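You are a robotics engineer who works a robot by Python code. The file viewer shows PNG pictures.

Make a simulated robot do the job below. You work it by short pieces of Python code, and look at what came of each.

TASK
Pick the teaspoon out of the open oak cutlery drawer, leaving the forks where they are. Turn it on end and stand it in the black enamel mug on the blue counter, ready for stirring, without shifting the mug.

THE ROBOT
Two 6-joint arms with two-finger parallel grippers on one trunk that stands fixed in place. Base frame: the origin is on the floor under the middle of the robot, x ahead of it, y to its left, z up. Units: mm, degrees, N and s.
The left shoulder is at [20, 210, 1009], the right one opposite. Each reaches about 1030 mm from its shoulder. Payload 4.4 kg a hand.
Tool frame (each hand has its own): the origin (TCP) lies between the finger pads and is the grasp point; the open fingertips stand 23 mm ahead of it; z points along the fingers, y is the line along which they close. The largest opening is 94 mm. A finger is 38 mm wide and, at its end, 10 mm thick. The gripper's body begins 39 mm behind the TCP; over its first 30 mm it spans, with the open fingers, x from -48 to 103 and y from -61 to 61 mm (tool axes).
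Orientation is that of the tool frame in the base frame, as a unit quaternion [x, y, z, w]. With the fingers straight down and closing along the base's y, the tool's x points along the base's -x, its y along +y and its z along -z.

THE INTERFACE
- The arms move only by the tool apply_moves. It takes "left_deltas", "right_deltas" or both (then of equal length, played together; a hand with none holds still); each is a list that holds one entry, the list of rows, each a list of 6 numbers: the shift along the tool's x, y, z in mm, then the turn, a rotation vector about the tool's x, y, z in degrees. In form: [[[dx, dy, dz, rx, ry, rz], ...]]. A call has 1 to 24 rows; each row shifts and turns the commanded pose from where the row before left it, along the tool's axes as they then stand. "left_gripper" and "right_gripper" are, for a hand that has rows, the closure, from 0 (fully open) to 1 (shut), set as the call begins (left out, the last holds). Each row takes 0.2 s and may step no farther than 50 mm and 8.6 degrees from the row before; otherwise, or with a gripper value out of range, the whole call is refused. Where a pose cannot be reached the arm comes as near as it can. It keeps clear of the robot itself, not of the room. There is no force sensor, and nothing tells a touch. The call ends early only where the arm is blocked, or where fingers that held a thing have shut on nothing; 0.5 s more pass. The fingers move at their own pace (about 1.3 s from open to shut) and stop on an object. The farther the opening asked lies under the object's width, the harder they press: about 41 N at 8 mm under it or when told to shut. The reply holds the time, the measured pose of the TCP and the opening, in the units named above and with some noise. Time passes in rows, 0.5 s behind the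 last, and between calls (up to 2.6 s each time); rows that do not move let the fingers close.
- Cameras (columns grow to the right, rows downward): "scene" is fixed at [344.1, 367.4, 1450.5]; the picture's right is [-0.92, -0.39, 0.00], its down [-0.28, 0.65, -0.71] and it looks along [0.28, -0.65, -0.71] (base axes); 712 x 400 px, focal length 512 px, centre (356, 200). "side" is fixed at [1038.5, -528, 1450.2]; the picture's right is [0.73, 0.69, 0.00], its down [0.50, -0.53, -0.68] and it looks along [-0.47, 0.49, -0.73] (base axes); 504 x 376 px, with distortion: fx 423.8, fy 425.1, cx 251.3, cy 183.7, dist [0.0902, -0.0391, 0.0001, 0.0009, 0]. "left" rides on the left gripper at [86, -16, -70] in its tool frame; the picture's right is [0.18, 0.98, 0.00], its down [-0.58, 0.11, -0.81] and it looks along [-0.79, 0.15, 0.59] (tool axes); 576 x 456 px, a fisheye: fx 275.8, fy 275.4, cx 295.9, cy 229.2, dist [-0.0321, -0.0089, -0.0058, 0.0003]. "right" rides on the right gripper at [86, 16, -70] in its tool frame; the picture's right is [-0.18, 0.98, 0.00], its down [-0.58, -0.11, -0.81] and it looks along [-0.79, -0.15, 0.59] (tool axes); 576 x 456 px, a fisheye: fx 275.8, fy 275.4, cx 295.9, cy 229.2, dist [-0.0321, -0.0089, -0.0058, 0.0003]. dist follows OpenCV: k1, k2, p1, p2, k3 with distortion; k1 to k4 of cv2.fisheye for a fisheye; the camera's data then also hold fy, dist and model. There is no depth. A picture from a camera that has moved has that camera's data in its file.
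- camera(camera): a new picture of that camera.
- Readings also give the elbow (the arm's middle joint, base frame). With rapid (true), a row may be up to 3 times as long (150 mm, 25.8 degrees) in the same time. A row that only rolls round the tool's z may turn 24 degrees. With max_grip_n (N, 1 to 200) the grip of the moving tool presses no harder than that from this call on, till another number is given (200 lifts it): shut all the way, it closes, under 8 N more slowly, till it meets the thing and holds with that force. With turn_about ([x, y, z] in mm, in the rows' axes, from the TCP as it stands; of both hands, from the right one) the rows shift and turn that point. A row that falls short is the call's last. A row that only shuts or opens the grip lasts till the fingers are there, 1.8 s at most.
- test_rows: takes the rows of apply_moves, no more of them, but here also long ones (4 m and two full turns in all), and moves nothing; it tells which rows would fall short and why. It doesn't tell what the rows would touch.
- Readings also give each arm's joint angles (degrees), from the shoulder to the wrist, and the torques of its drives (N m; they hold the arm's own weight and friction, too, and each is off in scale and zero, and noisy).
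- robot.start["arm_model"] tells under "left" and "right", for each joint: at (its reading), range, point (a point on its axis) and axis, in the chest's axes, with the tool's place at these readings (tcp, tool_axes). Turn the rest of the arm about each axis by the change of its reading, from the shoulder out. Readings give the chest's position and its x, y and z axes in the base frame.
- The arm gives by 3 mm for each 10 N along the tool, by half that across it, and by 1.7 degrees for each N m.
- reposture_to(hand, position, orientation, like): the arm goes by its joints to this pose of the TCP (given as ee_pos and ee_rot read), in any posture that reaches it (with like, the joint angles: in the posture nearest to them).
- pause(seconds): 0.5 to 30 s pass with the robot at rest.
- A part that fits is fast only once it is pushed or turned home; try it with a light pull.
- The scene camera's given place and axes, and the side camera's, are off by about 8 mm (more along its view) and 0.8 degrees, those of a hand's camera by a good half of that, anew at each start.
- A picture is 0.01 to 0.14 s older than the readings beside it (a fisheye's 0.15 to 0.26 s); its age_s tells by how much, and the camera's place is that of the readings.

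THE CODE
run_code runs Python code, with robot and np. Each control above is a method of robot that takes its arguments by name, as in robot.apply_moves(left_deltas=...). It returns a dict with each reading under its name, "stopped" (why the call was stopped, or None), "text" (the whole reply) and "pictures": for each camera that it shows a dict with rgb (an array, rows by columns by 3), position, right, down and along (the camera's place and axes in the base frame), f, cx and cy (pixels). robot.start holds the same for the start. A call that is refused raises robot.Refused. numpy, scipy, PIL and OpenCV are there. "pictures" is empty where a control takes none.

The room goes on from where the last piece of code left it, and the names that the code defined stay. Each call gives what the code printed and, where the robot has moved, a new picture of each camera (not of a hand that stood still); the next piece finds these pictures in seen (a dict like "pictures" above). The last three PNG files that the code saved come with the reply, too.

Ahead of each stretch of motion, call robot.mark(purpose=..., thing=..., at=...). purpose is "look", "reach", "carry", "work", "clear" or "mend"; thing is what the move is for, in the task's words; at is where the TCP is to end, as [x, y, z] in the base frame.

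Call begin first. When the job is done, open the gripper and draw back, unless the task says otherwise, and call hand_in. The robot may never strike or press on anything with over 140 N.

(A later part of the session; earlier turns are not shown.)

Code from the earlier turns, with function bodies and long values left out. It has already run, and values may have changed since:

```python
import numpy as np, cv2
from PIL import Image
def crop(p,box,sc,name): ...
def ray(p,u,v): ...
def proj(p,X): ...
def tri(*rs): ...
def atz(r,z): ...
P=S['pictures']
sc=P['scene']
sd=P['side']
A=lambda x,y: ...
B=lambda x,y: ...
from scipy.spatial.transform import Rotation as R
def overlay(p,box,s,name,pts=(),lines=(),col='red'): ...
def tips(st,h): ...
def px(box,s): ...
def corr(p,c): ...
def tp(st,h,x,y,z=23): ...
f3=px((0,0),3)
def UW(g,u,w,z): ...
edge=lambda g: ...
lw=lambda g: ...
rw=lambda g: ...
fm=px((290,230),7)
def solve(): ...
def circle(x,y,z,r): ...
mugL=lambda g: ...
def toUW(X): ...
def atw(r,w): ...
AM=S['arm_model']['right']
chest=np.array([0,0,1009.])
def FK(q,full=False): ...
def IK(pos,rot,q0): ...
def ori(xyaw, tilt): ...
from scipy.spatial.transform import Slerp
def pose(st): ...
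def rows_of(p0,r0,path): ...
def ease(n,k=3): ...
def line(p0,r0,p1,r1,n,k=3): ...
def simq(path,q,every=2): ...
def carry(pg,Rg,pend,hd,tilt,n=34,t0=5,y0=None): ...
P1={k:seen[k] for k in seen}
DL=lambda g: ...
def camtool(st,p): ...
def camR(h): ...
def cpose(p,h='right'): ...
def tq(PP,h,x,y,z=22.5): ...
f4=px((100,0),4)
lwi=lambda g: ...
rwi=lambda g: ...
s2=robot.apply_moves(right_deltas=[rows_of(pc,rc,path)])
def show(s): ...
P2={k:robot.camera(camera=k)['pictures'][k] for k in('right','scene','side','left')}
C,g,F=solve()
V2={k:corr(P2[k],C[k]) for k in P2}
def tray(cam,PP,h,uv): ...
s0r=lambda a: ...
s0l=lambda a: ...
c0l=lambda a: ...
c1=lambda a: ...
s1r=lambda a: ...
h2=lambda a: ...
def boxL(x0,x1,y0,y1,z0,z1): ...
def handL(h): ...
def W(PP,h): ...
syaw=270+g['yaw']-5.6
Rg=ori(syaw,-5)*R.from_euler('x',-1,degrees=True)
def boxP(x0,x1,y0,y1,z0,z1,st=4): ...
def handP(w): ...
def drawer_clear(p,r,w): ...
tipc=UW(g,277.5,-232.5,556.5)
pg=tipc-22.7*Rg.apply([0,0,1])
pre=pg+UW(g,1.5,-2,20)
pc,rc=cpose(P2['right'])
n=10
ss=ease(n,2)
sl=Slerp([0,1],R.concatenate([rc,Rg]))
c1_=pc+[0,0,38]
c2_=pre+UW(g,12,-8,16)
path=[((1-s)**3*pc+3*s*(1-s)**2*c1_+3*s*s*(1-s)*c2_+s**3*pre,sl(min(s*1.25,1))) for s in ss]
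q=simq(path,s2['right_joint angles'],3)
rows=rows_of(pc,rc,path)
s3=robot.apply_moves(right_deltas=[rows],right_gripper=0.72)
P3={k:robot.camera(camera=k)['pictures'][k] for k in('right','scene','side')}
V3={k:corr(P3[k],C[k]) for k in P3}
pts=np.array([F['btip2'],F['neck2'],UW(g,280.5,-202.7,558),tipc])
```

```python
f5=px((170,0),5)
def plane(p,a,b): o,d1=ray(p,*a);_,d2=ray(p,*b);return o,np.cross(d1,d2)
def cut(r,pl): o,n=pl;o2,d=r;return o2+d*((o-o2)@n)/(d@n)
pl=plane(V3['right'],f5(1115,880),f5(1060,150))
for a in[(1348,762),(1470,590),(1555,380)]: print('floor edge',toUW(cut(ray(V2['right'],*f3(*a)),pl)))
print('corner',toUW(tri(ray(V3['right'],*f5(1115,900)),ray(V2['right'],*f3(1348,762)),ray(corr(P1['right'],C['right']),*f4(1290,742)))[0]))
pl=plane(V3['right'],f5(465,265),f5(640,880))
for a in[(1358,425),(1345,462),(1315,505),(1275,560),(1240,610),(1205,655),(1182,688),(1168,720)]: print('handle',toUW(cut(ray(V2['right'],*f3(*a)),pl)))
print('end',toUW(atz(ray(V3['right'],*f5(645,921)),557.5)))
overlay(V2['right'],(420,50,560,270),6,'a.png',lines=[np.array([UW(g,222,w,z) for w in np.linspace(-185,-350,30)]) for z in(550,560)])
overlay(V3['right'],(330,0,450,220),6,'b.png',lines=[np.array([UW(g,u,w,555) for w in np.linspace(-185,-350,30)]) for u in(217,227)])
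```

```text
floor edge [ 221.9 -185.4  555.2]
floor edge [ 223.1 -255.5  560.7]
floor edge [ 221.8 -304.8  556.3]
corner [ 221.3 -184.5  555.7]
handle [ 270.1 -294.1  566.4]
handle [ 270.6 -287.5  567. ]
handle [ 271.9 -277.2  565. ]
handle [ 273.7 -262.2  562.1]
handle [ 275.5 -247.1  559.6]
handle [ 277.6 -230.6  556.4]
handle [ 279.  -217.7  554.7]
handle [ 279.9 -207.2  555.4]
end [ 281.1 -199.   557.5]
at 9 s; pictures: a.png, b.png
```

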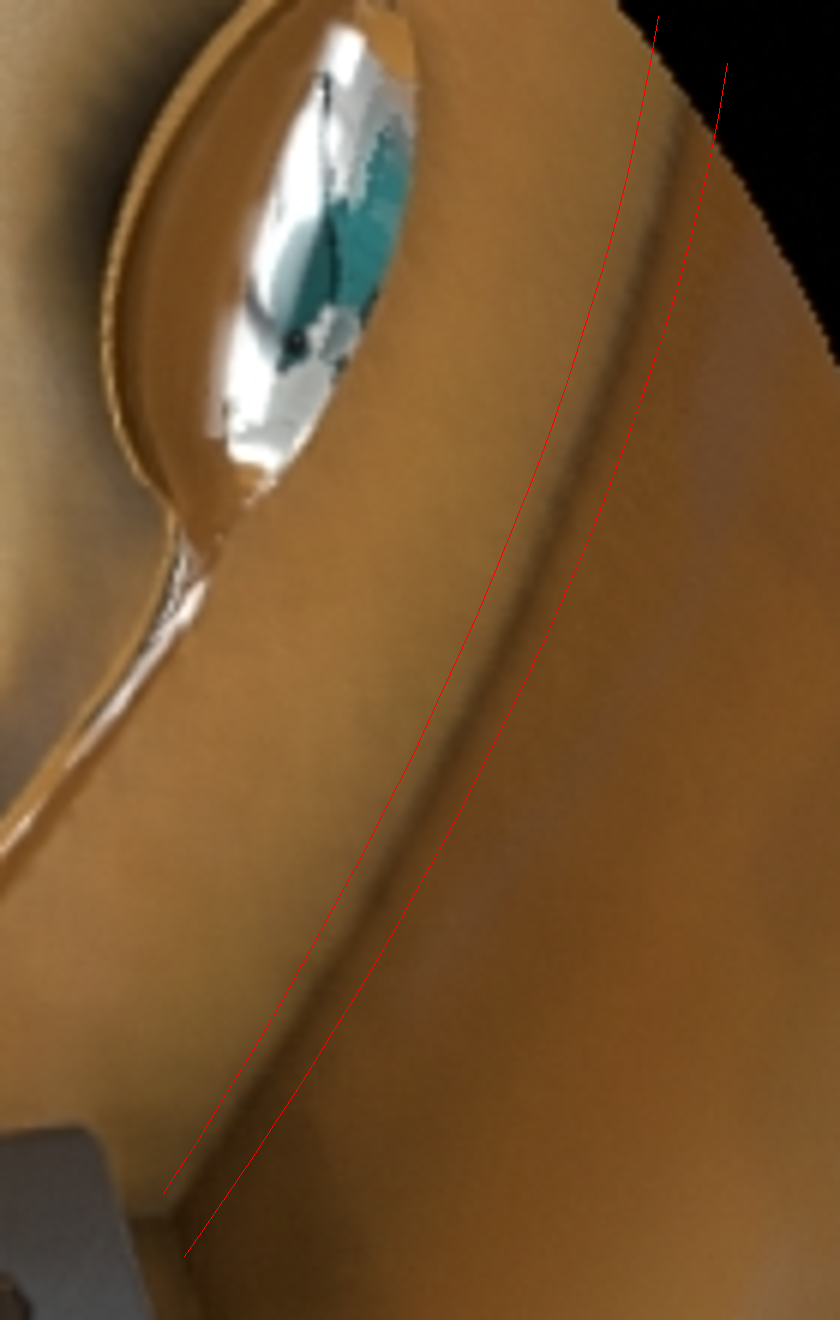

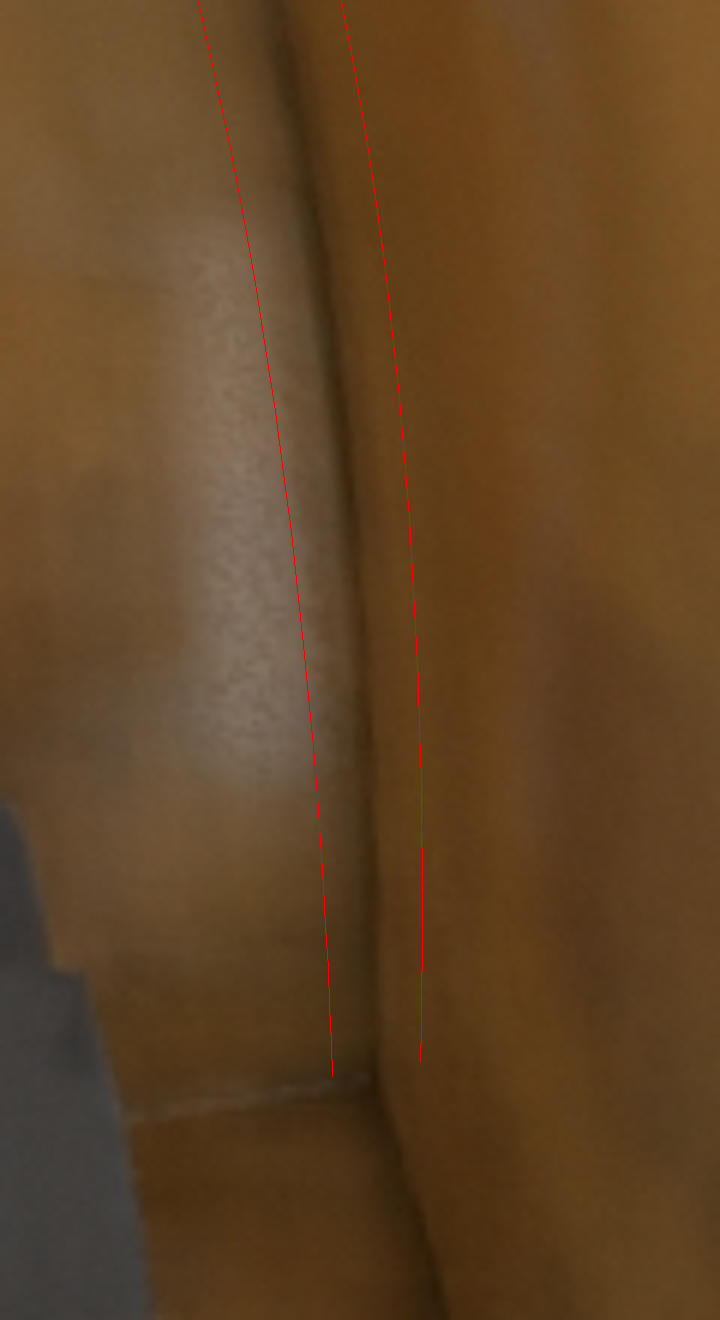

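```python
tipc=UW(g,277.6,-231.8,556.7);pg=tipc-22.7*Rg.apply([0,0,1])
pc=(pre+pose(s3)[0]+cpose(P3['right'])[0])/3
path=line(pc,Rg,pg,Rg,4,2)
robot.mark(purpose='reach',thing='teaspoon',at=[float(v) for v in pg])
s4=robot.apply_moves(right_deltas=[rows_of(pc,Rg,path)]);show(s4)
P4={k:robot.camera(camera=k)['pictures'][k] for k in('right',)}
print(cpose(P4['right'])[0],pg,FK(s4['right_joint angles'])[0],FK(s3['right_joint angles'])[0])
crop(P4['right'],(170,0,420,280),4,'a.png')
```

```text
{'stopped': None, 't': 10.4, 'right_ee_pos': [345.0, -109.9, 580.1], 'right_ee_rot': [0.804, -0.593, -0.038, -0.019], 'right_grip_width': 26.6, 'right_joint angles': [11.7, 74.4, 0.0, 137.8, -152.7, 36.3, 38.8], 'right_joint torques': [-7.4, -23.05, 1.66, 1.76, -1.16, -0.32, 0.18], 'right_elbow': [473.4, -327.1, 1058.2], "right joints allow a turn about the tool's z of": [130.0, -210.0]}
[ 345.7 -108.4  581.5] [ 346.3 -109.3  579.3] [ 345.  -109.1  580.9] [ 348.  -111.2  599.9]
at 10 s; pictures: scene, right, side, a.png
```

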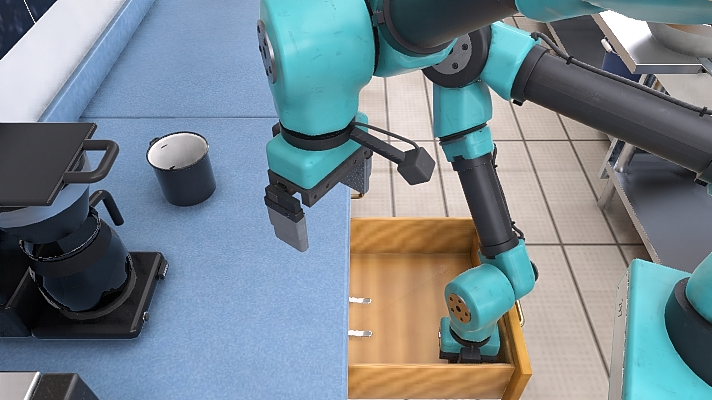

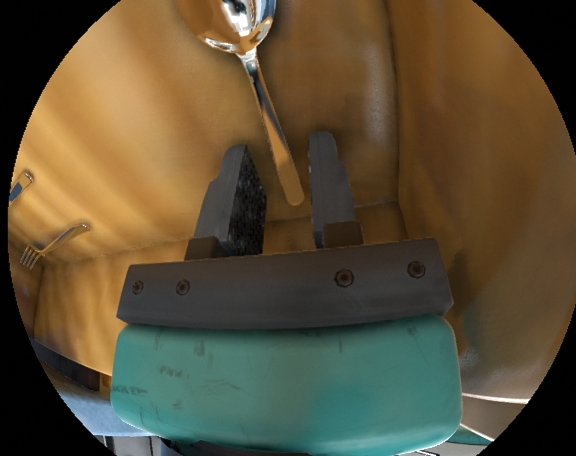

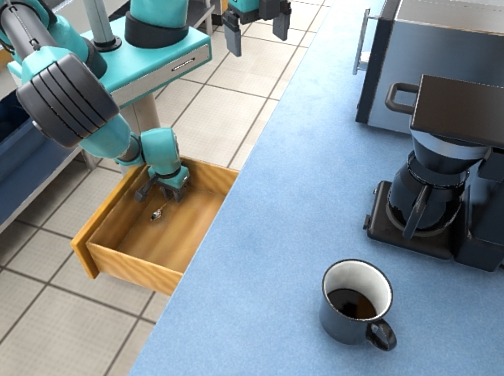

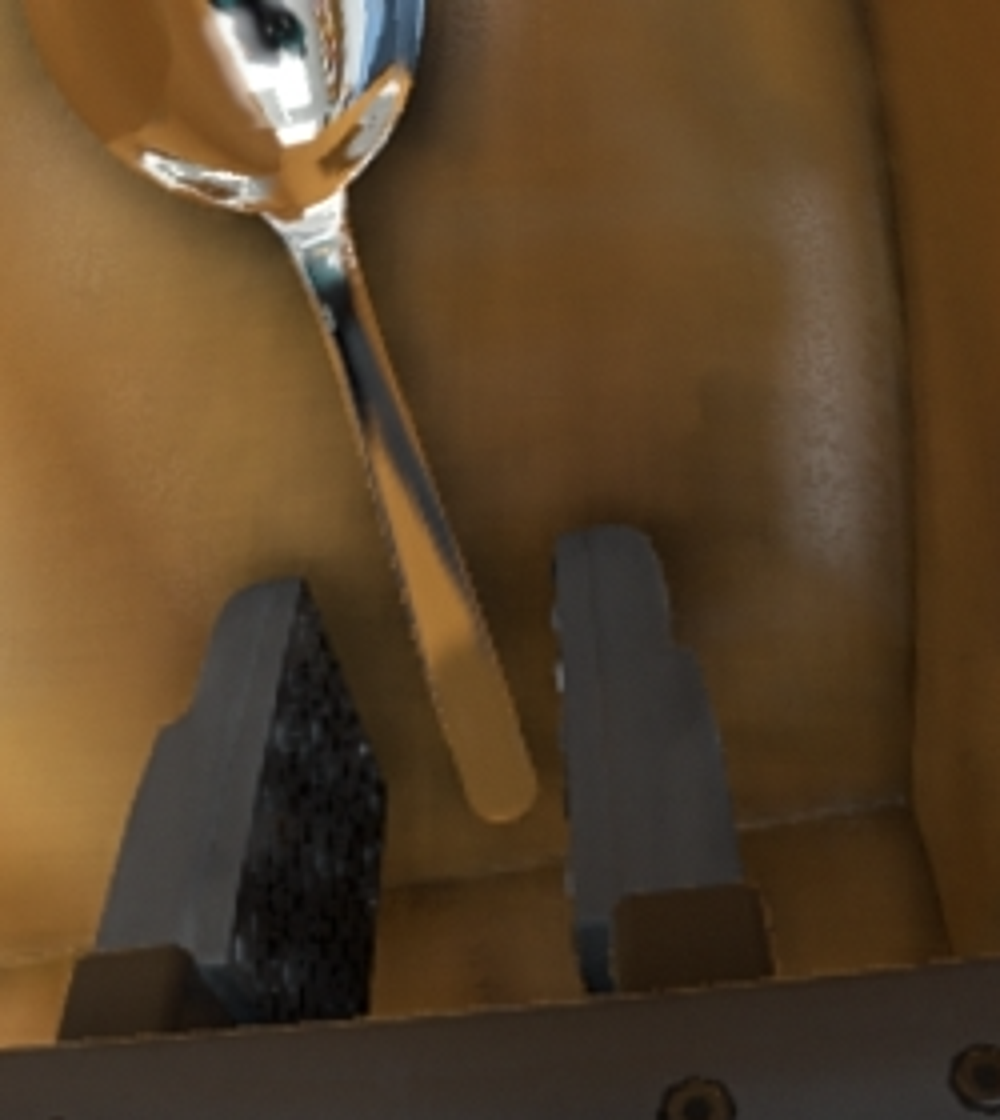

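```python
s5=robot.apply_moves(right_deltas=[[[0,0,0,0,0,0]]],right_gripper=1.0,max_grip_n=28);show(s5)
P5={k:robot.camera(camera=k)['pictures'][k] for k in('right',)}
print(cpose(P5['right'])[0],FK(s5['right_joint angles'])[0])
crop(P5['right'],(170,0,420,280),4,'a.png')
```

```text
{'stopped': None, 't': 12.0, 'right_ee_pos': [345.2, -110.1, 580.0], 'right_ee_rot': [0.803, -0.594, -0.04, -0.018], 'right_grip_width': 2.4, 'right_joint angles': [11.7, 74.3, 0.0, 137.7, -152.2, 35.9, 38.5], 'right_joint torques': [-6.3, -23.92, 1.4, 3.02, -0.65, -0.27, 0.21], 'right_elbow': [472.3, -328.2, 1060.8], "right joints allow a turn about the tool's z of": [130.0, -210.0]}
[ 346.5 -109.   579.1] [ 345.5 -109.9  580.8]
at 12 s; pictures: scene, right, side, a.png
```

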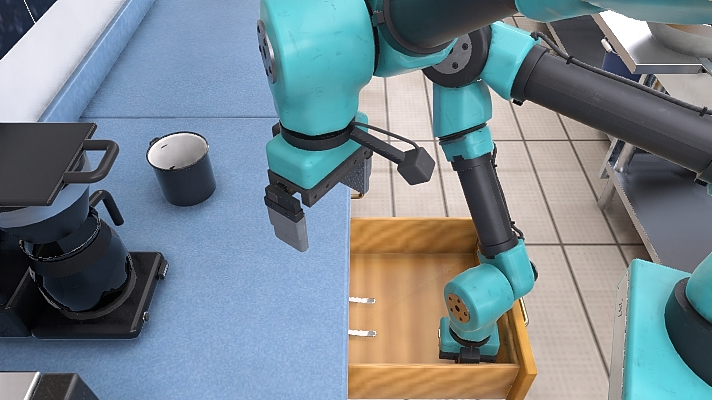

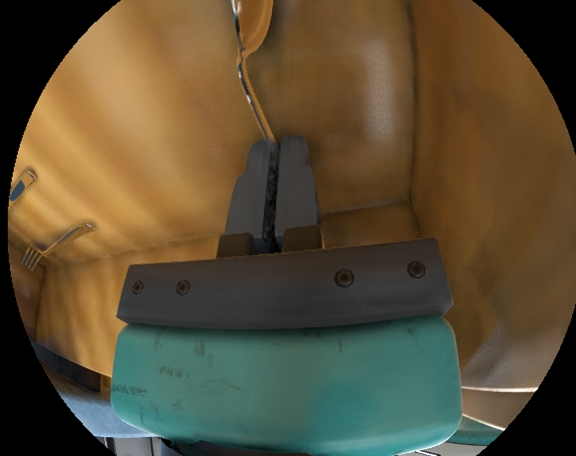

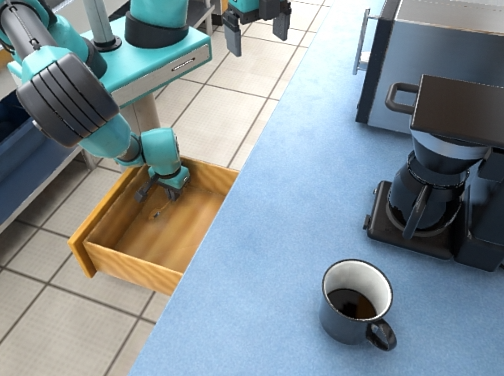

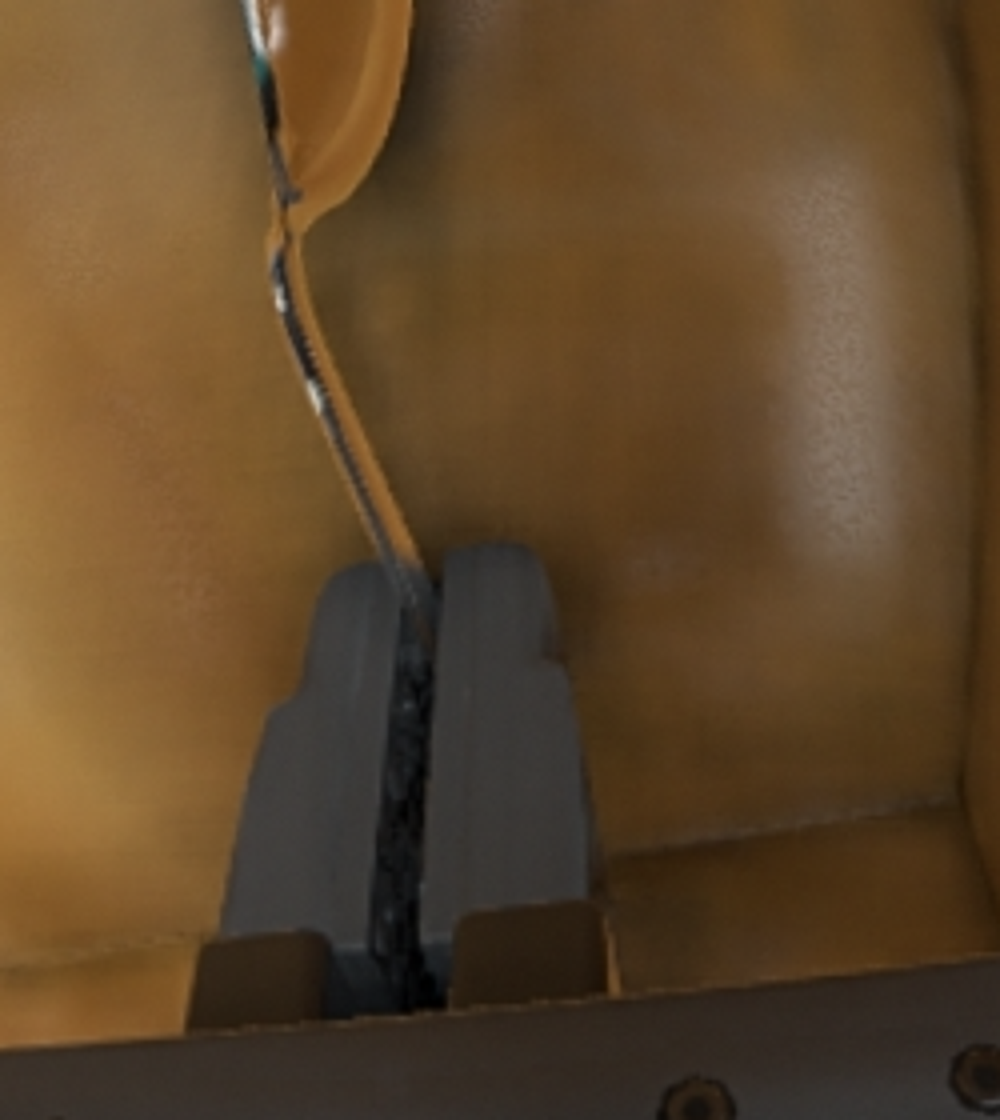

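```python
from scipy.optimize import minimize
hd=40;h=np.array([np.cos(np.radians(hd)),np.sin(np.radians(hd)),0])
pend=np.array([g['mx'],g['my'],985])+12*h;Rend=ori(hd+180,-78)
mid=UW(g,345,-285,765)
def bez(Ps,s): return (1-s)**3*Ps[0]+3*s*(1-s)**2*Ps[1]+3*s*s*(1-s)*Ps[2]+s**3*Ps[3]
def mk(roll,tl):
    Rmid=ori(syaw-6,tl)*R.from_euler('x',roll,degrees=True)
    sl=Slerp([0,1],R.concatenate([Rg,Rmid]))
    a=[(bez([pg,pg+UW(g,4,-5,70),mid-UW(g,35,-25,60),mid],s),sl(min(1,s)**1.5)) for s in ease(12,2)]
    sl2=Slerp([0,1],R.concatenate([Rmid,Rend]))
    b=[(bez([mid,mid+UW(g,55,-45,125),pend-[250,10,0],pend],s),sl2(min(1,s))) for s in ease(24,3)]
    return a,b
for roll,tl in[(-1,-8),(-8,-10),(6,-10)]:
    a,b=mk(roll,tl);q=np.array(s5['right_joint angles']);Q=[q]
    for p,r in a+b: q,e=IK(p,r,q);Q.append(q)
    Q=np.array(Q);print(roll,tl,'max step',np.abs(np.diff(Q,axis=0)).max(0),'min',Q.min(0),'max',Q.max(0))
a,b=mk(-8,-10)
for p,r in a: print(toUW(p),drawer_clear(p,r,3),toUW(p+r.apply([108,7,-2])))
for p,r in b[::2]: print(p,toUW(p+r.apply([108,7,-2])))
q=simq(a+b,s5['right_joint angles'],3)
```

```text
-1 -8 max step [ 5.6  3.8  0.   7.1 47.9  4.7 39.9] min [  -0.    33.6    0.    67.9 -152.3  -35.     2. ] max [ 11.7  74.3   0.  143.2 -75.3  35.9  41.9]
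-8 -10 max step [ 3.7  3.8  0.   7.4 22.6  3.3 18.7] min [ -10.2   36.1    0.    42.5 -152.2   11.4 -115.1] max [ 11.7  74.3   0.  142.6  71.9  35.9  38.8]
6 -10 max step [ 11.9   3.8   0.    7.2 110.6   5.7  96.6] min [  -4.3   33.3    0.    67.9 -183.8  -35.   -37.6] max [ 11.7  74.3   0.  143.4 -47.1  35.9  81.7]
[ 278.3 -234.4  586.3] [  3.9   7.3 561.5] [ 260.8 -340.9  578.9]
[ 279.7 -235.8  599.9] [  5.4   8.8 575. ] [ 261.9 -342.3  592.3]
[ 283.  -238.7  619.7] [ 12.9  12.2 594.7] [ 264.6 -345.   611.6]
[ 287.5 -242.3  638.9] [ 34.6  16.8 613.7] [ 268.3 -348.5  630.1]
[ 293.1 -246.8  657.6] [ 38.7  54.2 632.2] [ 273.  -352.7  648. ]
[ 299.8 -251.9  675.9] [ 43.6  60.7 650.2] [ 278.7 -357.6  665.4]
[ 307.4 -257.6  693.9] [ 99.   68.1 667.8] [ 285.1 -362.9  682.4]
[ 315.8 -263.9  711.7] [ 99.   79.  685.3] [ 292.2 -368.8  699.2]
[ 325.  -270.6  729.4] [ 99.   99.  702.7] [ 300.  -375.   715.8]
[ 334.7 -277.6  747.1] [ 99.   99.  720.1] [ 308.3 -381.6  732.4]
[ 341.5 -282.5  759. ] [ 99.   99.  731.8] [ 314.1 -386.1  743.6]
[ 345. -285.  765.] [ 99.   99.  737.7] [ 317.  -388.4  749.2]
[ 430.4 -131.5  769.5] [ 317.9 -389.5  752.2]
[ 444.4 -135.2  791.3] [ 324.3 -395.2  767.2]
[ 472.  -140.8  824.7] [ 340.7 -404.9  789.5]
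[ 505.6 -146.2  855.9] [ 364.4 -415.1  809.5]
[ 545.1 -151.1  884.5] [ 395.5 -425.8  827.2]
[ 590.  -155.4  910.2] [ 433.7 -437.   842.7]
[ 640.  -158.9  932.7] [ 478.8 -448.5  855.6]
[ 694.9 -161.6  951.6] [ 530.6 -460.4  866. ]
[ 754.1 -163.2  966.6] [ 588.7 -472.8  873.8]
[ 817.5 -163.5  977.4] [ 652.9 -485.5  878.7]
[ 884.7 -162.6  983.6] [ 722.7 -498.7  880.5]
[ 928.4 -161.2  985. ] [ 768.9 -507.2  880. ]
0 [ 346.9 -109.6  586.3] [  11.4   73.5    0.   138.1 -152.2   35.5   38.8] 0.0 [ 471.1 -326.9 1065.4]
3 [ 358.5 -113.5  638.9] [   8.3   65.6    0.   141.4 -147.5   29.5   37.4] 0.0 [ 458.1 -323.2 1133.5]
6 [ 382.7 -119.9  693.9] [   4.6   56.5    0.   142.6 -133.9   20.    28.2] 0.0 [ 431.1 -317.6 1208.3]
9 [ 415.6 -127.9  747.1] [ -3.1  48.2   0.  141.5 -91.1  11.7  -5.7] 0.0 [ 395.5 -286.6 1279.9]
12 [ 430.4 -131.5  769.5] [ -8.9  46.    0.  137.6 -51.3  11.7 -39. ] 0.0 [ 380.4 -257.8 1306. ]
15 [ 457.4 -138.   808.3] [ -9.9  41.7   0.  130.2  -9.9  13.6 -75. ] 0.0 [ 356.4 -264.9 1331.7]
18 [ 505.6 -146.2  855.9] [ -6.6  37.5   0.  120.5  17.8  19.8 -98.5] 0.0 [ 334.8 -294.1 1346.8]
21 [ 566.9 -153.3  897.7] [  -3.1   36.1    0.   110.6   34.4   25.8 -109.2] 0.0 [ 328.4 -315.2 1346.8]
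24 [ 640.  -158.9  932.7] [  -0.3   37.8    0.    99.5   47.1   30.7 -114. ] 0.0 [ 339.1 -326.1 1333. ]
27 [ 724.  -162.5  959.6] [   1.6   42.4    0.    86.5   58.1   34.1 -115.1] 0.0 [ 365.4 -327.6 1304.2]
30 [ 817.5 -163.5  977.4] [   2.6   49.9    0.    70.4   67.2   35.8 -112.8] 0.0 [ 403.8 -318.2 1256.5]
33 [ 910.8 -161.8  984.6] [   2.5   60.4    0.    50.1   71.9   35.7 -105.6] 0.0 [ 446.5 -294.4 1185.9]
35 [ 937.3 -160.9  985. ] [   2.3   64.3    0.    42.5   71.6   35.4 -101.8] 0.0 [ 458.9 -283.3 1158.4]
at 12 s; pictures: none, as the robot has not moved
```

```python
def mk(roll,tl,mu,mw):
    mid=UW(g,mu,mw,765)
    Rmid=ori(syaw-4,tl)*R.from_euler('x',roll,degrees=True)
    sl=Slerp([0,1],R.concatenate([Rg,Rmid]))
    a=[(bez([pg,pg+UW(g,8,-10,70),mid-UW(g,42,-25,55),mid],s),sl(min(1,s)**1.3)) for s in ease(13,2)]
    sl2=Slerp([0,1],R.concatenate([Rmid,Rend]))
    b=[(bez([mid,mid+UW(g,55,-40,125),pend-[230,10,0],pend],s),sl2(min(1,s))) for s in ease(24,3)]
    return a,b
for prm in[(-8,-5,375,-285),(-12,-5,365,-285),(-12,-5,380,-290),(-12,0,375,-275),(-15,-5,375,-290)]:
    a,b=mk(*prm);q=np.array(s5['right_joint angles']);Q=[q]
    for p,r in a+b: q,e=IK(p,r,q);Q.append(q)
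    Q=np.array(Q);print(prm,'max step',np.abs(np.diff(Q,axis=0)).max(0),'minJ5',Q[:,5].min().round(1))
a,b=mk(-12,-5,375,-285)
def counter_clear(p,r):
    X=np.vstack(list(handP(3).values())+[[[110,7,-2],[88,7,17]]]);X=p+r.apply(X);U=X@UW(g,1,0,0)
    return np.hypot(np.maximum(g['cu']-U,0),np.maximum(X[:,2]-g['cz'],0)).min().round()
for p,r in a: print(toUW(p),drawer_clear(p,r,3))
print([counter_clear(p,r) for p,r in a+b])
rows=rows_of(pg,Rg,a);print(robot.test_rows(right_deltas=[rows])['text'])
```

```text
(-8, -5, 375, -285) max step [ 3.4  3.6  0.   6.9 19.7  2.8 16.3] minJ5 15.8
(-12, -5, 365, -285) max step [ 3.8  3.6  0.   6.9 22.3  2.8 18.8] minJ5 15.9
(-12, -5, 380, -290) max step [ 3.9  3.6  0.   6.8 22.3  3.  18.4] minJ5 16.1
(-12, 0, 375, -275) max step [ 3.5  3.7  0.   6.9 17.5  2.6 14.3] minJ5 19.1
(-15, -5, 375, -290) max step [ 3.9  3.6  0.   6.8 24.2  4.2 20.4] minJ5 16.1
[ 278.6 -234.7  585.6] [  4.2   7.7 560.9]
[ 280.9 -236.7  598.2] [  6.2  10.2 573.3]
[ 285.8 -239.9  616.6] [  9.4  15.5 591.6]
[ 292.2 -243.4  634.6] [ 36.   22.3 609.4]
[ 299.9 -247.3  652.2] [ 39.7  61.1 626.8]
[ 308.8 -251.5  669.3] [ 43.9  69.8 643.8]
[ 318.7 -256.1  686.1] [ 48.4  79.5 660.5]
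[ 329.3 -261.1  702.6] [ 99.   91.8 676.7]
[ 340.4 -266.5  718.7] [ 99.   99.  692.7]
[ 351.8 -272.2  734.4] [ 99.   99.  708.3]
[ 363.4 -278.4  749.9] [ 99.   99.  723.5]
[ 371.2 -282.8  760. ] [ 99.   99.  733.6]
[ 375. -285.  765.] [ 99.   99.  738.6]
[np.float64(152.0), np.float64(149.0), np.float64(143.0), np.float64(135.0), np.float64(126.0), np.float64(116.0), np.float64(106.0), np.float64(96.0), np.float64(86.0), np.float64(78.0), np.float64(73.0), np.float64(73.0), np.float64(73.0), np.float64(76.0), np.float64(83.0), np.float64(86.0), np.float64(83.0), np.float64(86.0), np.float64(89.0), np.float64(94.0), np.float64(100.0), np.float64(99.0), np.float64(100.0), np.float64(105.0), np.float64(112.0), np.float64(118.0), np.float64(123.0), np.float64(127.0), np.float64(131.0), np.float64(134.0), np.float64(136.0), np.float64(138.0), np.float64(138.0), np.float64(139.0), np.float64(138.0), np.float64(138.0), np.float64(138.0)]
every row is in reach
at 12 s; pictures: scene, side
```

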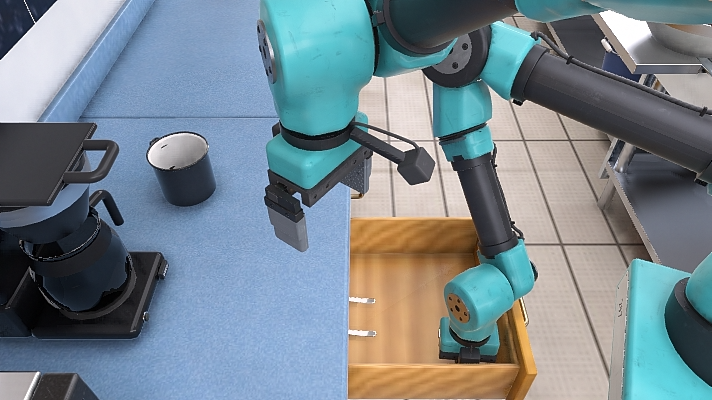

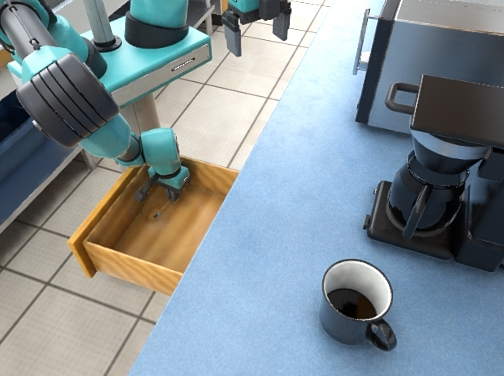

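```python
tL,rL=cpose(P['left'],'left');hp=handP(94);hp['cam']=hp['cam']*[1,-1,1]
LP=tL+rL.apply(np.vstack(list(hp.values()))[::7])
def segd(X,a,b): t=np.clip((X-a)@(b-a)/((b-a)@(b-a)),0,1);return np.linalg.norm(X-a-t[:,None]*(b-a),axis=1).min()
def armgeo(q):
    T=np.eye(4);out=[]
    for i in range(7):
        p=np.array(AM['point'][i]);a=np.array(AM['axis'][i]);out.append((T[:3,:3]@p+T[:3,3]+chest,T[:3,:3]@a))
        if i==2: continue
        M=R.from_rotvec(a/np.linalg.norm(a)*np.radians(q[i]-AM['at'][i])).as_matrix();Ti=np.eye(4);Ti[:3,:3]=M;Ti[:3,3]=p-M@p;T=T@Ti
    p4,a4=out[4];w=out[5][0];return p4,p4+a4*((w-p4)@a4),w
def leftclear(q): p4,e,w=armgeo(q);return min(segd(LP,p4,e),segd(LP,e,w))-55
def mk(roll,tl,mu,mw,sw):
    mid=UW(g,mu,mw,765)
    Rmid=ori(syaw-4,tl)*R.from_euler('x',roll,degrees=True)
    sl=Slerp([0,1],R.concatenate([Rg,Rmid]))
    a=[(bez([pg,pg+UW(g,8,-12,70),mid-UW(g,42,-35,55),mid],s),sl(min(1,s)**1.3)) for s in ease(13,2)]
    sl2=Slerp([0,1],R.concatenate([Rmid,Rend]))
    b=[(bez([mid,mid+UW(g,65,-sw,100),pend-[220,sw*.5,0],pend],s),sl2(min(1,s))) for s in ease(24,3)]
    return a,b
for prm in[(-9,0,375,-280,40),(-9,0,375,-310,90),(-9,-3,380,-310,100)]:
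    a,b=mk(*prm);q=np.array(s5['right_joint angles']);Q=[q]
    for p,r in a+b: q,e=IK(p,r,q);Q.append(q)
    Q=np.array(Q);print(prm,'max step',np.abs(np.diff(Q,axis=0)).max(0),'minJ5',Q[:,5].min().round(1),'left',min(leftclear(q) for q in Q).round(),'counter',min(counter_clear(p,r) for p,r in a+b),'drawer',np.min([drawer_clear(p,r,3) for p,r in a],0))
```

```text
(-9, 0, 375, -280, 40) max step [ 3.   3.5  0.   6.7 16.1  2.4 13.3] minJ5 16.1 left 38.0 counter 74.0 drawer [  4.3   7.7 560.9]
(-9, 0, 375, -310, 90) max step [ 2.8  3.5  0.   6.4 15.5  2.4 13. ] minJ5 19.2 left 69.0 counter 74.0 drawer [  4.4   7.7 560.9]
(-9, -3, 380, -310, 100) max step [ 3.   3.5  0.   6.4 18.2  2.7 15.5] minJ5 17.5 left 67.0 counter 71.0 drawer [  4.4   7.7 560.9]
at 12 s; pictures: none, as the robot has not moved
```

```python
a,b=mk(-9,0,375,-310,90)
robot.mark(purpose='carry',thing='teaspoon',at=[float(pend[0]),float(pend[1]),855.])
s6=robot.apply_moves(right_deltas=[rows_of(pg,Rg,a)]);show(s6)
P6={k:robot.camera(camera=k)['pictures'][k] for k in('right','scene','side','left')}
V6={k:corr(P6[k],C[k]) for k in P6}
t6,r6=cpose(P6['right']);print(t6,a[-1][0])
sp=np.array([[108,7,-2],[60,-1,7],[19,0,14.3],[-31,-2,23.4]])
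overlay(V6['scene'],(330,170,460,300),8,'a.png',t6+r6.apply(sp))
overlay(V6['side'],(135,130,245,240),9,'b.png',t6+r6.apply(sp))
overlay(V6['left'],(80,0,260,130),6,'c.png',t6+r6.apply(sp))
```

```text
{'stopped': None, 't': 15.0, 'right_ee_pos': [466.9, -142.6, 764.4], 'right_ee_rot': [0.778, -0.624, -0.05, 0.061], 'right_grip_width': 2.4, 'right_joint angles': [-9.8, 48.1, 0.0, 132.5, -58.9, 23.3, -32.3], 'right_joint torques': [-6.98, -24.77, 2.36, -4.78, -0.84, 0.07, 0.32], 'right_elbow': [391.9, -248.4, 1295.8], "right joints allow a turn about the tool's z of": [200.0, -140.0]}
[ 464.8 -143.3  765.3] [ 465.2 -142.4  765. ]
at 15 s; pictures: scene, right, side, a.png, b.png, c.png
```

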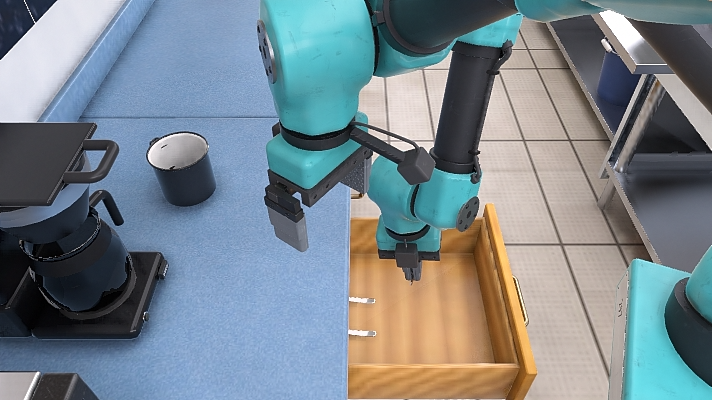

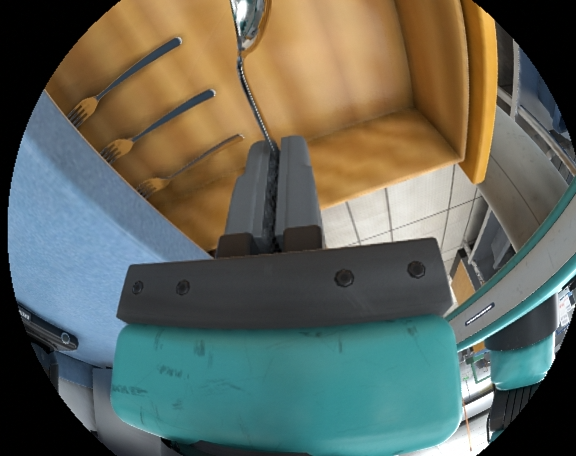

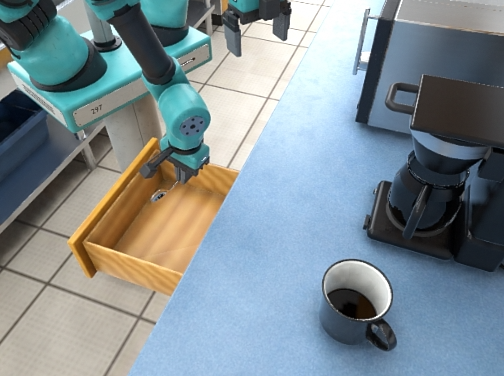

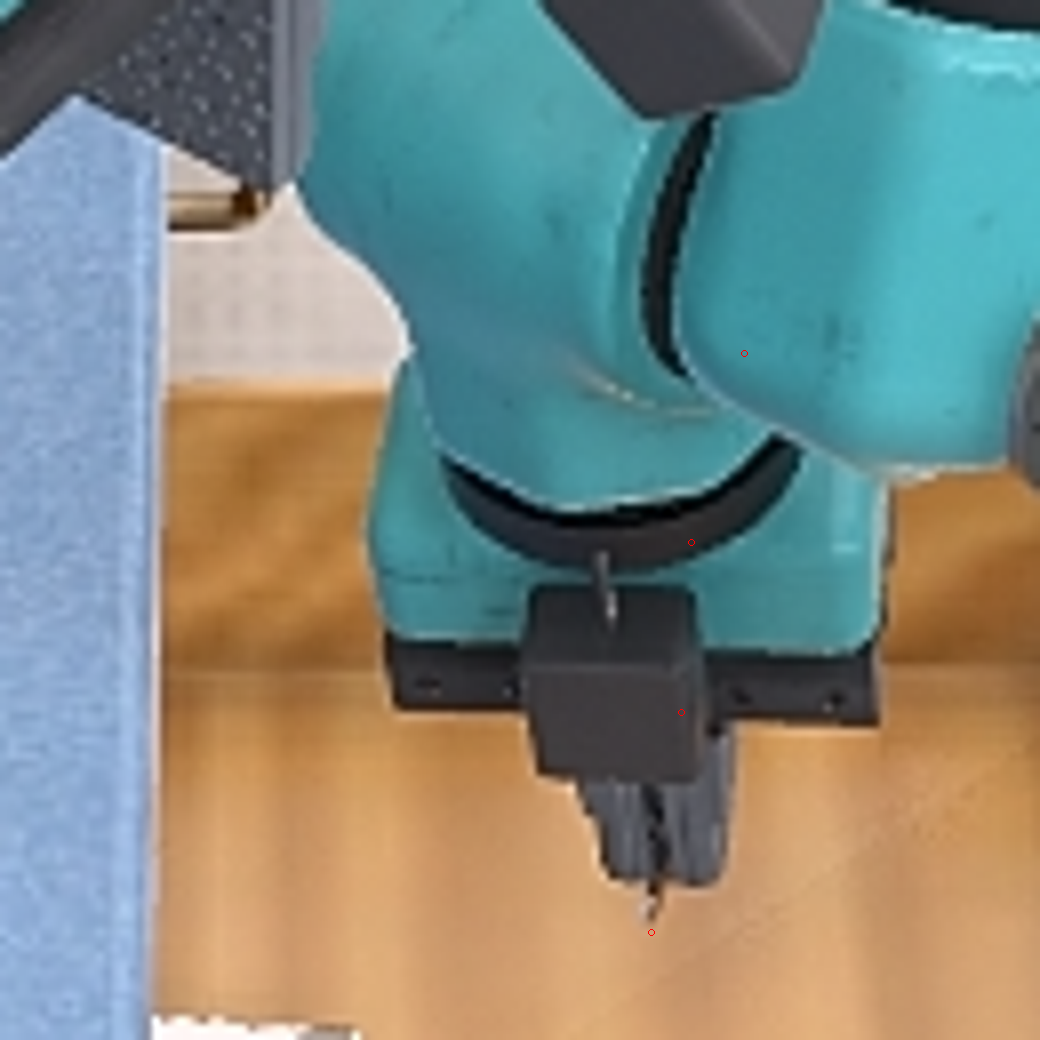

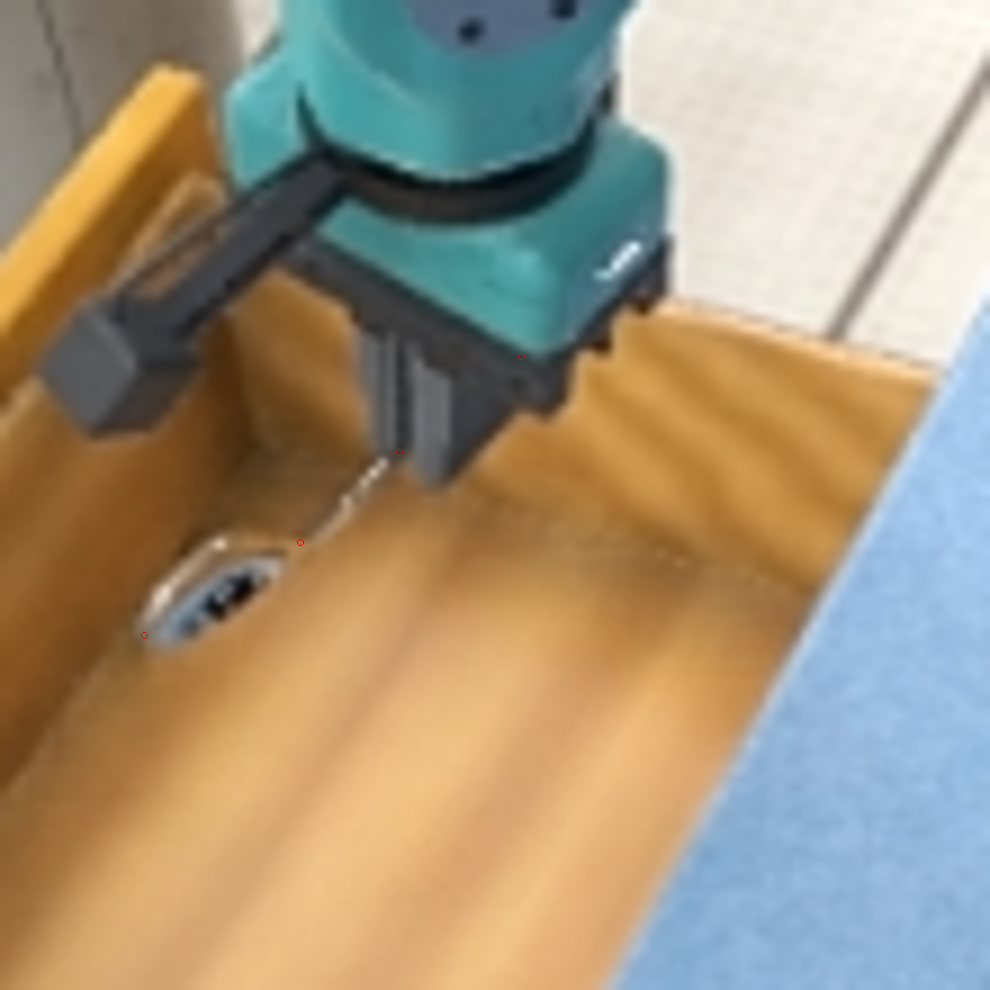

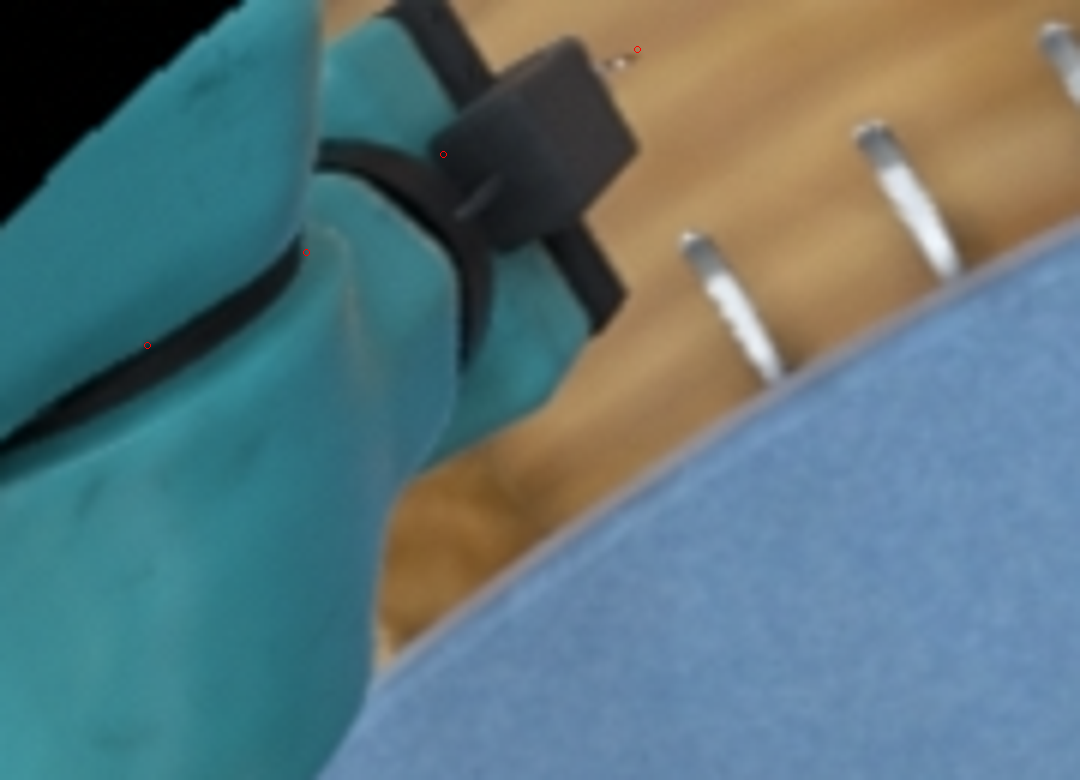

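```python
def aty(r,y): o,d=r;return o+d*(y-o[1])/d[1]
f9=px((135,130),9)
for y in(2,5,8): print('tip',aty(tray('side',P6,'right',f9(147,644)),y))
print('neck',tri(tray('side',P6,'right',f9(300,547)),tray('right',P6,'right',(240,60))))
print('coffee level')
for aa in[(385,409),(520,460),(590,560),(290,432)]:
    r_=ray(corr(sd,C['side']),*fm(*aa));print([(z,round(float(np.hypot(*(atz(r_,z)[:2]-[g['mx'],g['my']]))),1)) for z in(746,750,754,758)])
print('rim inner',[round(float(np.hypot(*(atz(ray(corr(sd,C['side']),*fm(*aa)),g['mz']+1)[:2]-[g['mx'],g['my']]))),1) for aa in[(480,622),(330,558),(247,440)]])
im=np.hstack([P5['right']['rgb'][0:170,200:330],P6['right']['rgb'][0:170,200:330]]);Image.fromarray(im.astype(np.uint8)).resize((1300,850),Image.BICUBIC).save('a.png')
```

```text
tip [112.7   2.   -7.9]
tip [109.6   5.   -1.8]
tip [106.4   8.    4.3]
neck (array([60.8, -1.1,  8.4]), [0.3, 0.3])
coffee level
[(746, 51.6), (750, 49.4), (754, 47.1), (758, 44.9)]
[(746, 51.2), (750, 48.9), (754, 46.5), (758, 44.2)]
[(746, 48.3), (750, 46.8), (754, 45.3), (758, 43.9)]
[(746, 50.3), (750, 48.8), (754, 47.3), (758, 45.9)]
rim inner [50.4, 51.1, 51.7]
at 15 s; pictures: a.png
```

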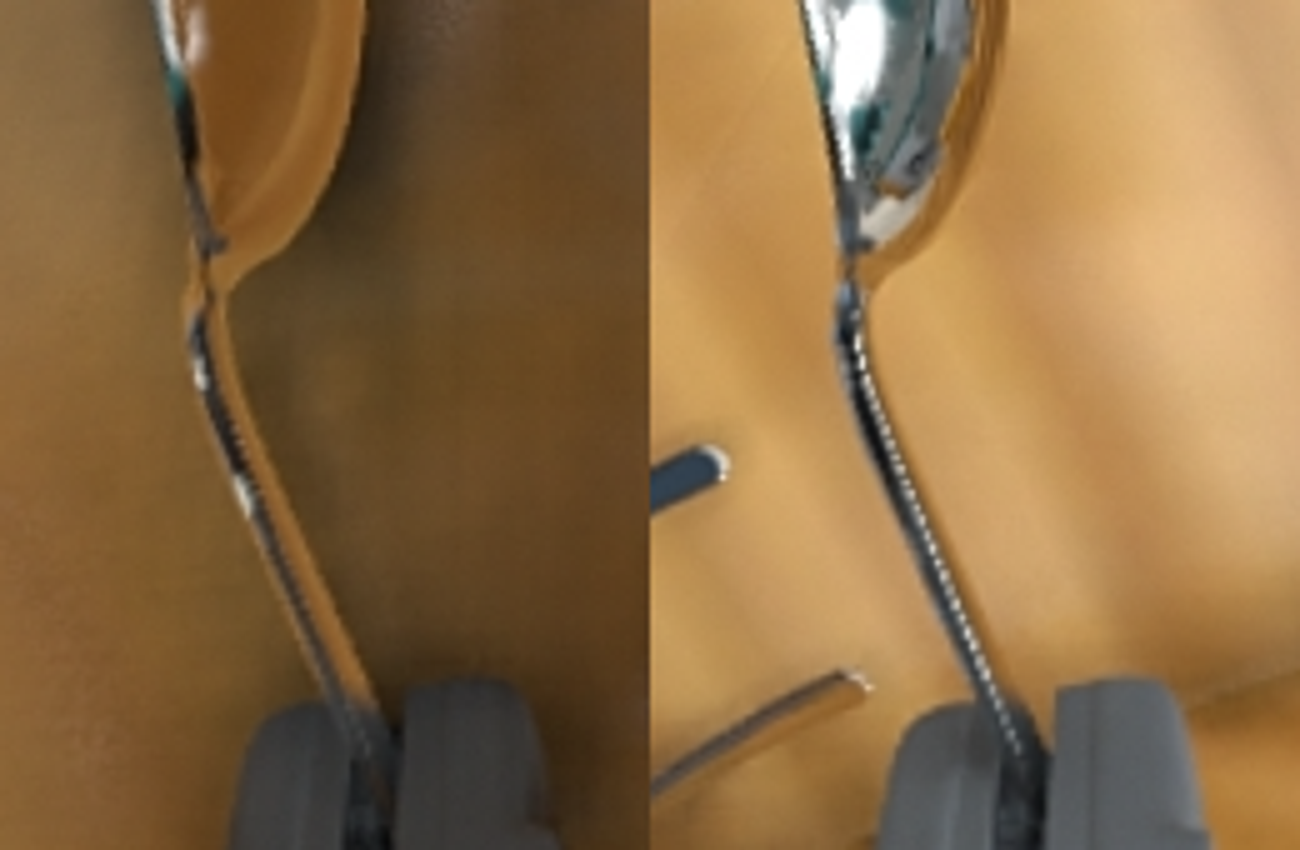

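```python
M0=np.array([g['mx'],g['my'],0]);side_=np.cross([0,0,1],h)
TIP=np.array([108.5,6,1.]);HEND=np.array([-30,-2,22.])
def mugd(X):
    r=np.hypot(X[:,0]-g['mx'],X[:,1]-g['my']);z=X[:,2]
    ri=np.interp(z,[740,840],[45,50.5]);ro=np.interp(z,[740,830,835],[49.5,53,55.5])
    dr=np.maximum(ri-r,r-ro);dz=z-840
    return np.where((dr<0)&(dz<0),np.maximum(dr,dz),np.hypot(np.maximum(dr,0),np.maximum(dz,0)))
HP=handP(15);HP['body']=boxP(-26,26,-48,48,-39,-84,3);HP['body']=HP['body'][(HP['body'][:,0]>20)|(HP['body'][:,2]>-41)]
def place(th,ro,fx,fy,tz):
    r=ori(hd+180,-90+th)*R.from_euler('z',ro,degrees=True)
    return M0+fx*h+fy*side_+[0,0,tz]-r.apply(TIP),r
def clear(p,r): return {k:round(float(mugd(p+r.apply(v)).min()),1) for k,v in HP.items()}
ALL=np.vstack(list(HP.values()))
def fall(p,r):
    t=(p+r.apply(TIP)-M0)[:2];d=r.apply(HEND-TIP);l0=np.degrees(np.arctan2(np.hypot(*d[:2]),d[2]));e=d[:2]/np.hypot(*d[:2])
    s=-t@e+np.sqrt((t@e)**2+48.5**2-t@t);n=(t+s*e)/48.5
    return round(l0,1),round(np.degrees(np.arctan2(s,93)),1),round(np.degrees(np.arccos(min(1,n@e))),1)
res=[]
for th in(5,10,14,18,22):
  for ro in(-10,-3,0,5):
    for fx in range(-20,21,4):
      for fy in(-8,0,8):
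        p,r=place(th,ro,fx,fy,0);X=p+r.apply(ALL);X=X[np.abs(np.hypot(X[:,0]-g['mx'],X[:,1]-g['my'])-52)<12]
        best=None
        for tz in np.arange(790,743,-1.):
            if mugd(X+[0,0,tz]).min()<3.5: break
            best=tz
        if best and best<757: res.append((best,th,ro,fx,fy,fall(*place(th,ro,fx,fy,best))))
res.sort(key=lambda x:x[0]*.8+x[5][1])
for x in res[:25]: print([float(v) for v in x[:5]],[float(v) for v in x[5]])
```

```text
[756.0, 10.0, 0.0, 0.0, 0.0] [18.9, 27.5, 0.0]
[754.0, 14.0, 0.0, -4.0, 0.0] [22.8, 29.4, 0.7]
[756.0, 10.0, 0.0, 0.0, 8.0] [18.9, 27.9, 9.3]
[754.0, 14.0, 0.0, -4.0, 8.0] [22.8, 29.7, 8.7]
[756.0, 10.0, 0.0, -4.0, -8.0] [18.9, 28.4, 10.2]
[756.0, 14.0, -3.0, -4.0, 8.0] [22.6, 29.2, 9.4]
[756.0, 10.0, 0.0, -4.0, 0.0] [18.9, 29.4, 0.8]
[754.0, 14.0, 0.0, -8.0, 0.0] [22.8, 31.2, 1.4]
[756.0, 10.0, 0.0, -4.0, 8.0] [18.9, 29.8, 8.5]
[754.0, 14.0, 0.0, -8.0, 8.0] [22.8, 31.6, 8.0]
[755.0, 14.0, -3.0, -8.0, -8.0] [22.6, 30.9, 9.6]
[756.0, 10.0, 0.0, -8.0, -8.0] [18.9, 30.2, 11.0]
[754.0, 14.0, 0.0, -12.0, -8.0] [22.8, 32.0, 11.5]
[755.0, 18.0, -3.0, -8.0, 0.0] [26.6, 31.3, 0.1]
[753.0, 18.0, 0.0, -12.0, 0.0] [26.8, 33.0, 1.8]
[753.0, 18.0, 0.0, -12.0, 8.0] [26.8, 33.3, 7.6]
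[756.0, 14.0, -3.0, -8.0, 8.0] [22.6, 31.0, 9.4]
[756.0, 10.0, 0.0, -8.0, 0.0] [18.9, 31.2, 1.7]
[754.0, 14.0, 0.0, -12.0, 0.0] [22.8, 33.0, 2.1]
[756.0, 18.0, 0.0, -8.0, 8.0] [26.8, 31.5, 8.2]
[754.0, 14.0, 0.0, -12.0, 8.0] [22.8, 33.3, 7.3]
[756.0, 10.0, 0.0, -8.0, 8.0] [18.9, 31.7, 7.7]
[756.0, 10.0, 0.0, -12.0, -8.0] [18.9, 31.9, 11.9]
[755.0, 18.0, -3.0, -12.0, -8.0] [26.6, 32.7, 9.7]
[755.0, 18.0, -3.0, -12.0, 8.0] [26.6, 32.8, 9.3]
at 15 s; pictures: none, as the robot has not moved
```

```python
for fx in(-4,0,3):
    print(fx,[ (tz,clear(*place(12,0,fx,1,tz))) for tz in(830,810,780,753)],fall(*place(12,0,fx,1,753)))
pend,Rend=place(12,0,-6,1,872)
mid,Rmid=a[-1];sl2=Slerp([0,1],R.concatenate([Rmid,Rend]))
b=[(bez([mid,mid+UW(g,65,-90,100),pend-[200,45,-5],pend],s),sl2(min(1,s))) for s in ease(24,4)]
SP=np.array([TIP,[88,7,18],[88,7,-12],[88,14,3]])
print([round(float(mugd(p+r.apply(np.vstack([ALL[::5],SP]))).min())) for p,r in b])
q=np.array(s6['right_joint angles']);Q=[q]
for p,r in b: q,e=IK(p,r,q);Q.append(q)
Q=np.array(Q);print(np.abs(np.diff(Q,axis=0)).max(0),Q[-1],min(leftclear(q) for q in Q),armgeo(Q[-1]))
rows=rows_of(mid,Rmid,b);print(np.linalg.norm(np.array(rows)[:,:3],axis=1).max(),np.linalg.norm(np.array(rows)[:,3:],axis=1).max())
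print(robot.test_rows(right_deltas=[rows])['text'])
```

```text
-4 [(830, {'box': 131.2, 'body': 79.0, 'cam': 14.5, 'fing': 73.4, 'wrist': 83.0}), (810, {'box': 111.6, 'body': 59.0, 'cam': 6.8, 'fing': 53.6, 'wrist': 64.0}), (780, {'box': 82.6, 'body': 29.0, 'cam': 10.0, 'fing': 24.3, 'wrist': 37.4}), (753, {'box': 56.7, 'body': 2.0, 'cam': 11.1, 'fing': 7.1, 'wrist': 22.6})] (np.float64(20.9), np.float64(29.5), np.float64(0.4))
0 [(830, {'box': 131.6, 'body': 79.0, 'cam': 11.9, 'fing': 73.1, 'wrist': 82.0}), (810, {'box': 112.1, 'body': 59.0, 'cam': 2.8, 'fing': 53.2, 'wrist': 62.7}), (780, {'box': 83.3, 'body': 29.0, 'cam': 6.0, 'fing': 23.4, 'wrist': 35.2}), (753, {'box': 57.6, 'body': 2.0, 'cam': 7.1, 'fing': 3.8, 'wrist': 18.6})] (np.float64(20.9), np.float64(27.6), np.float64(1.2))
3 [(830, {'box': 131.9, 'body': 79.0, 'cam': 10.1, 'fing': 73.0, 'wrist': 81.3}), (810, {'box': 112.4, 'body': 59.0, 'cam': -0.2, 'fing': 53.0, 'wrist': 61.8}), (780, {'box': 83.7, 'body': 29.0, 'cam': 3.1, 'fing': 23.0, 'wrist': 33.7}), (753, {'box': 58.2, 'body': 2.0, 'cam': 4.1, 'fing': 1.1, 'wrist': 15.7})] (np.float64(20.9), np.float64(26.2), np.float64(1.7))
[341, 336, 329, 320, 308, 293, 277, 262, 248, 234, 214, 194, 173, 154, 136, 121, 104, 78, 56, 39, 34, 40, 49, 49]
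[ 1.2  3.3  0.   6.2 12.2  2.  10.8] [   2.5   65.8    0.    40.2   70.5   35.8 -100.5] 68.88808016141597 (array([ 588.1, -288.2, 1151.8]), array([ 830.1, -274.3, 1083. ]), array([ 810.7, -273.8, 1015.1]))
29.811363894820882 5.058583983327496
every row is in reach
at 15 s; pictures: scene, side
```

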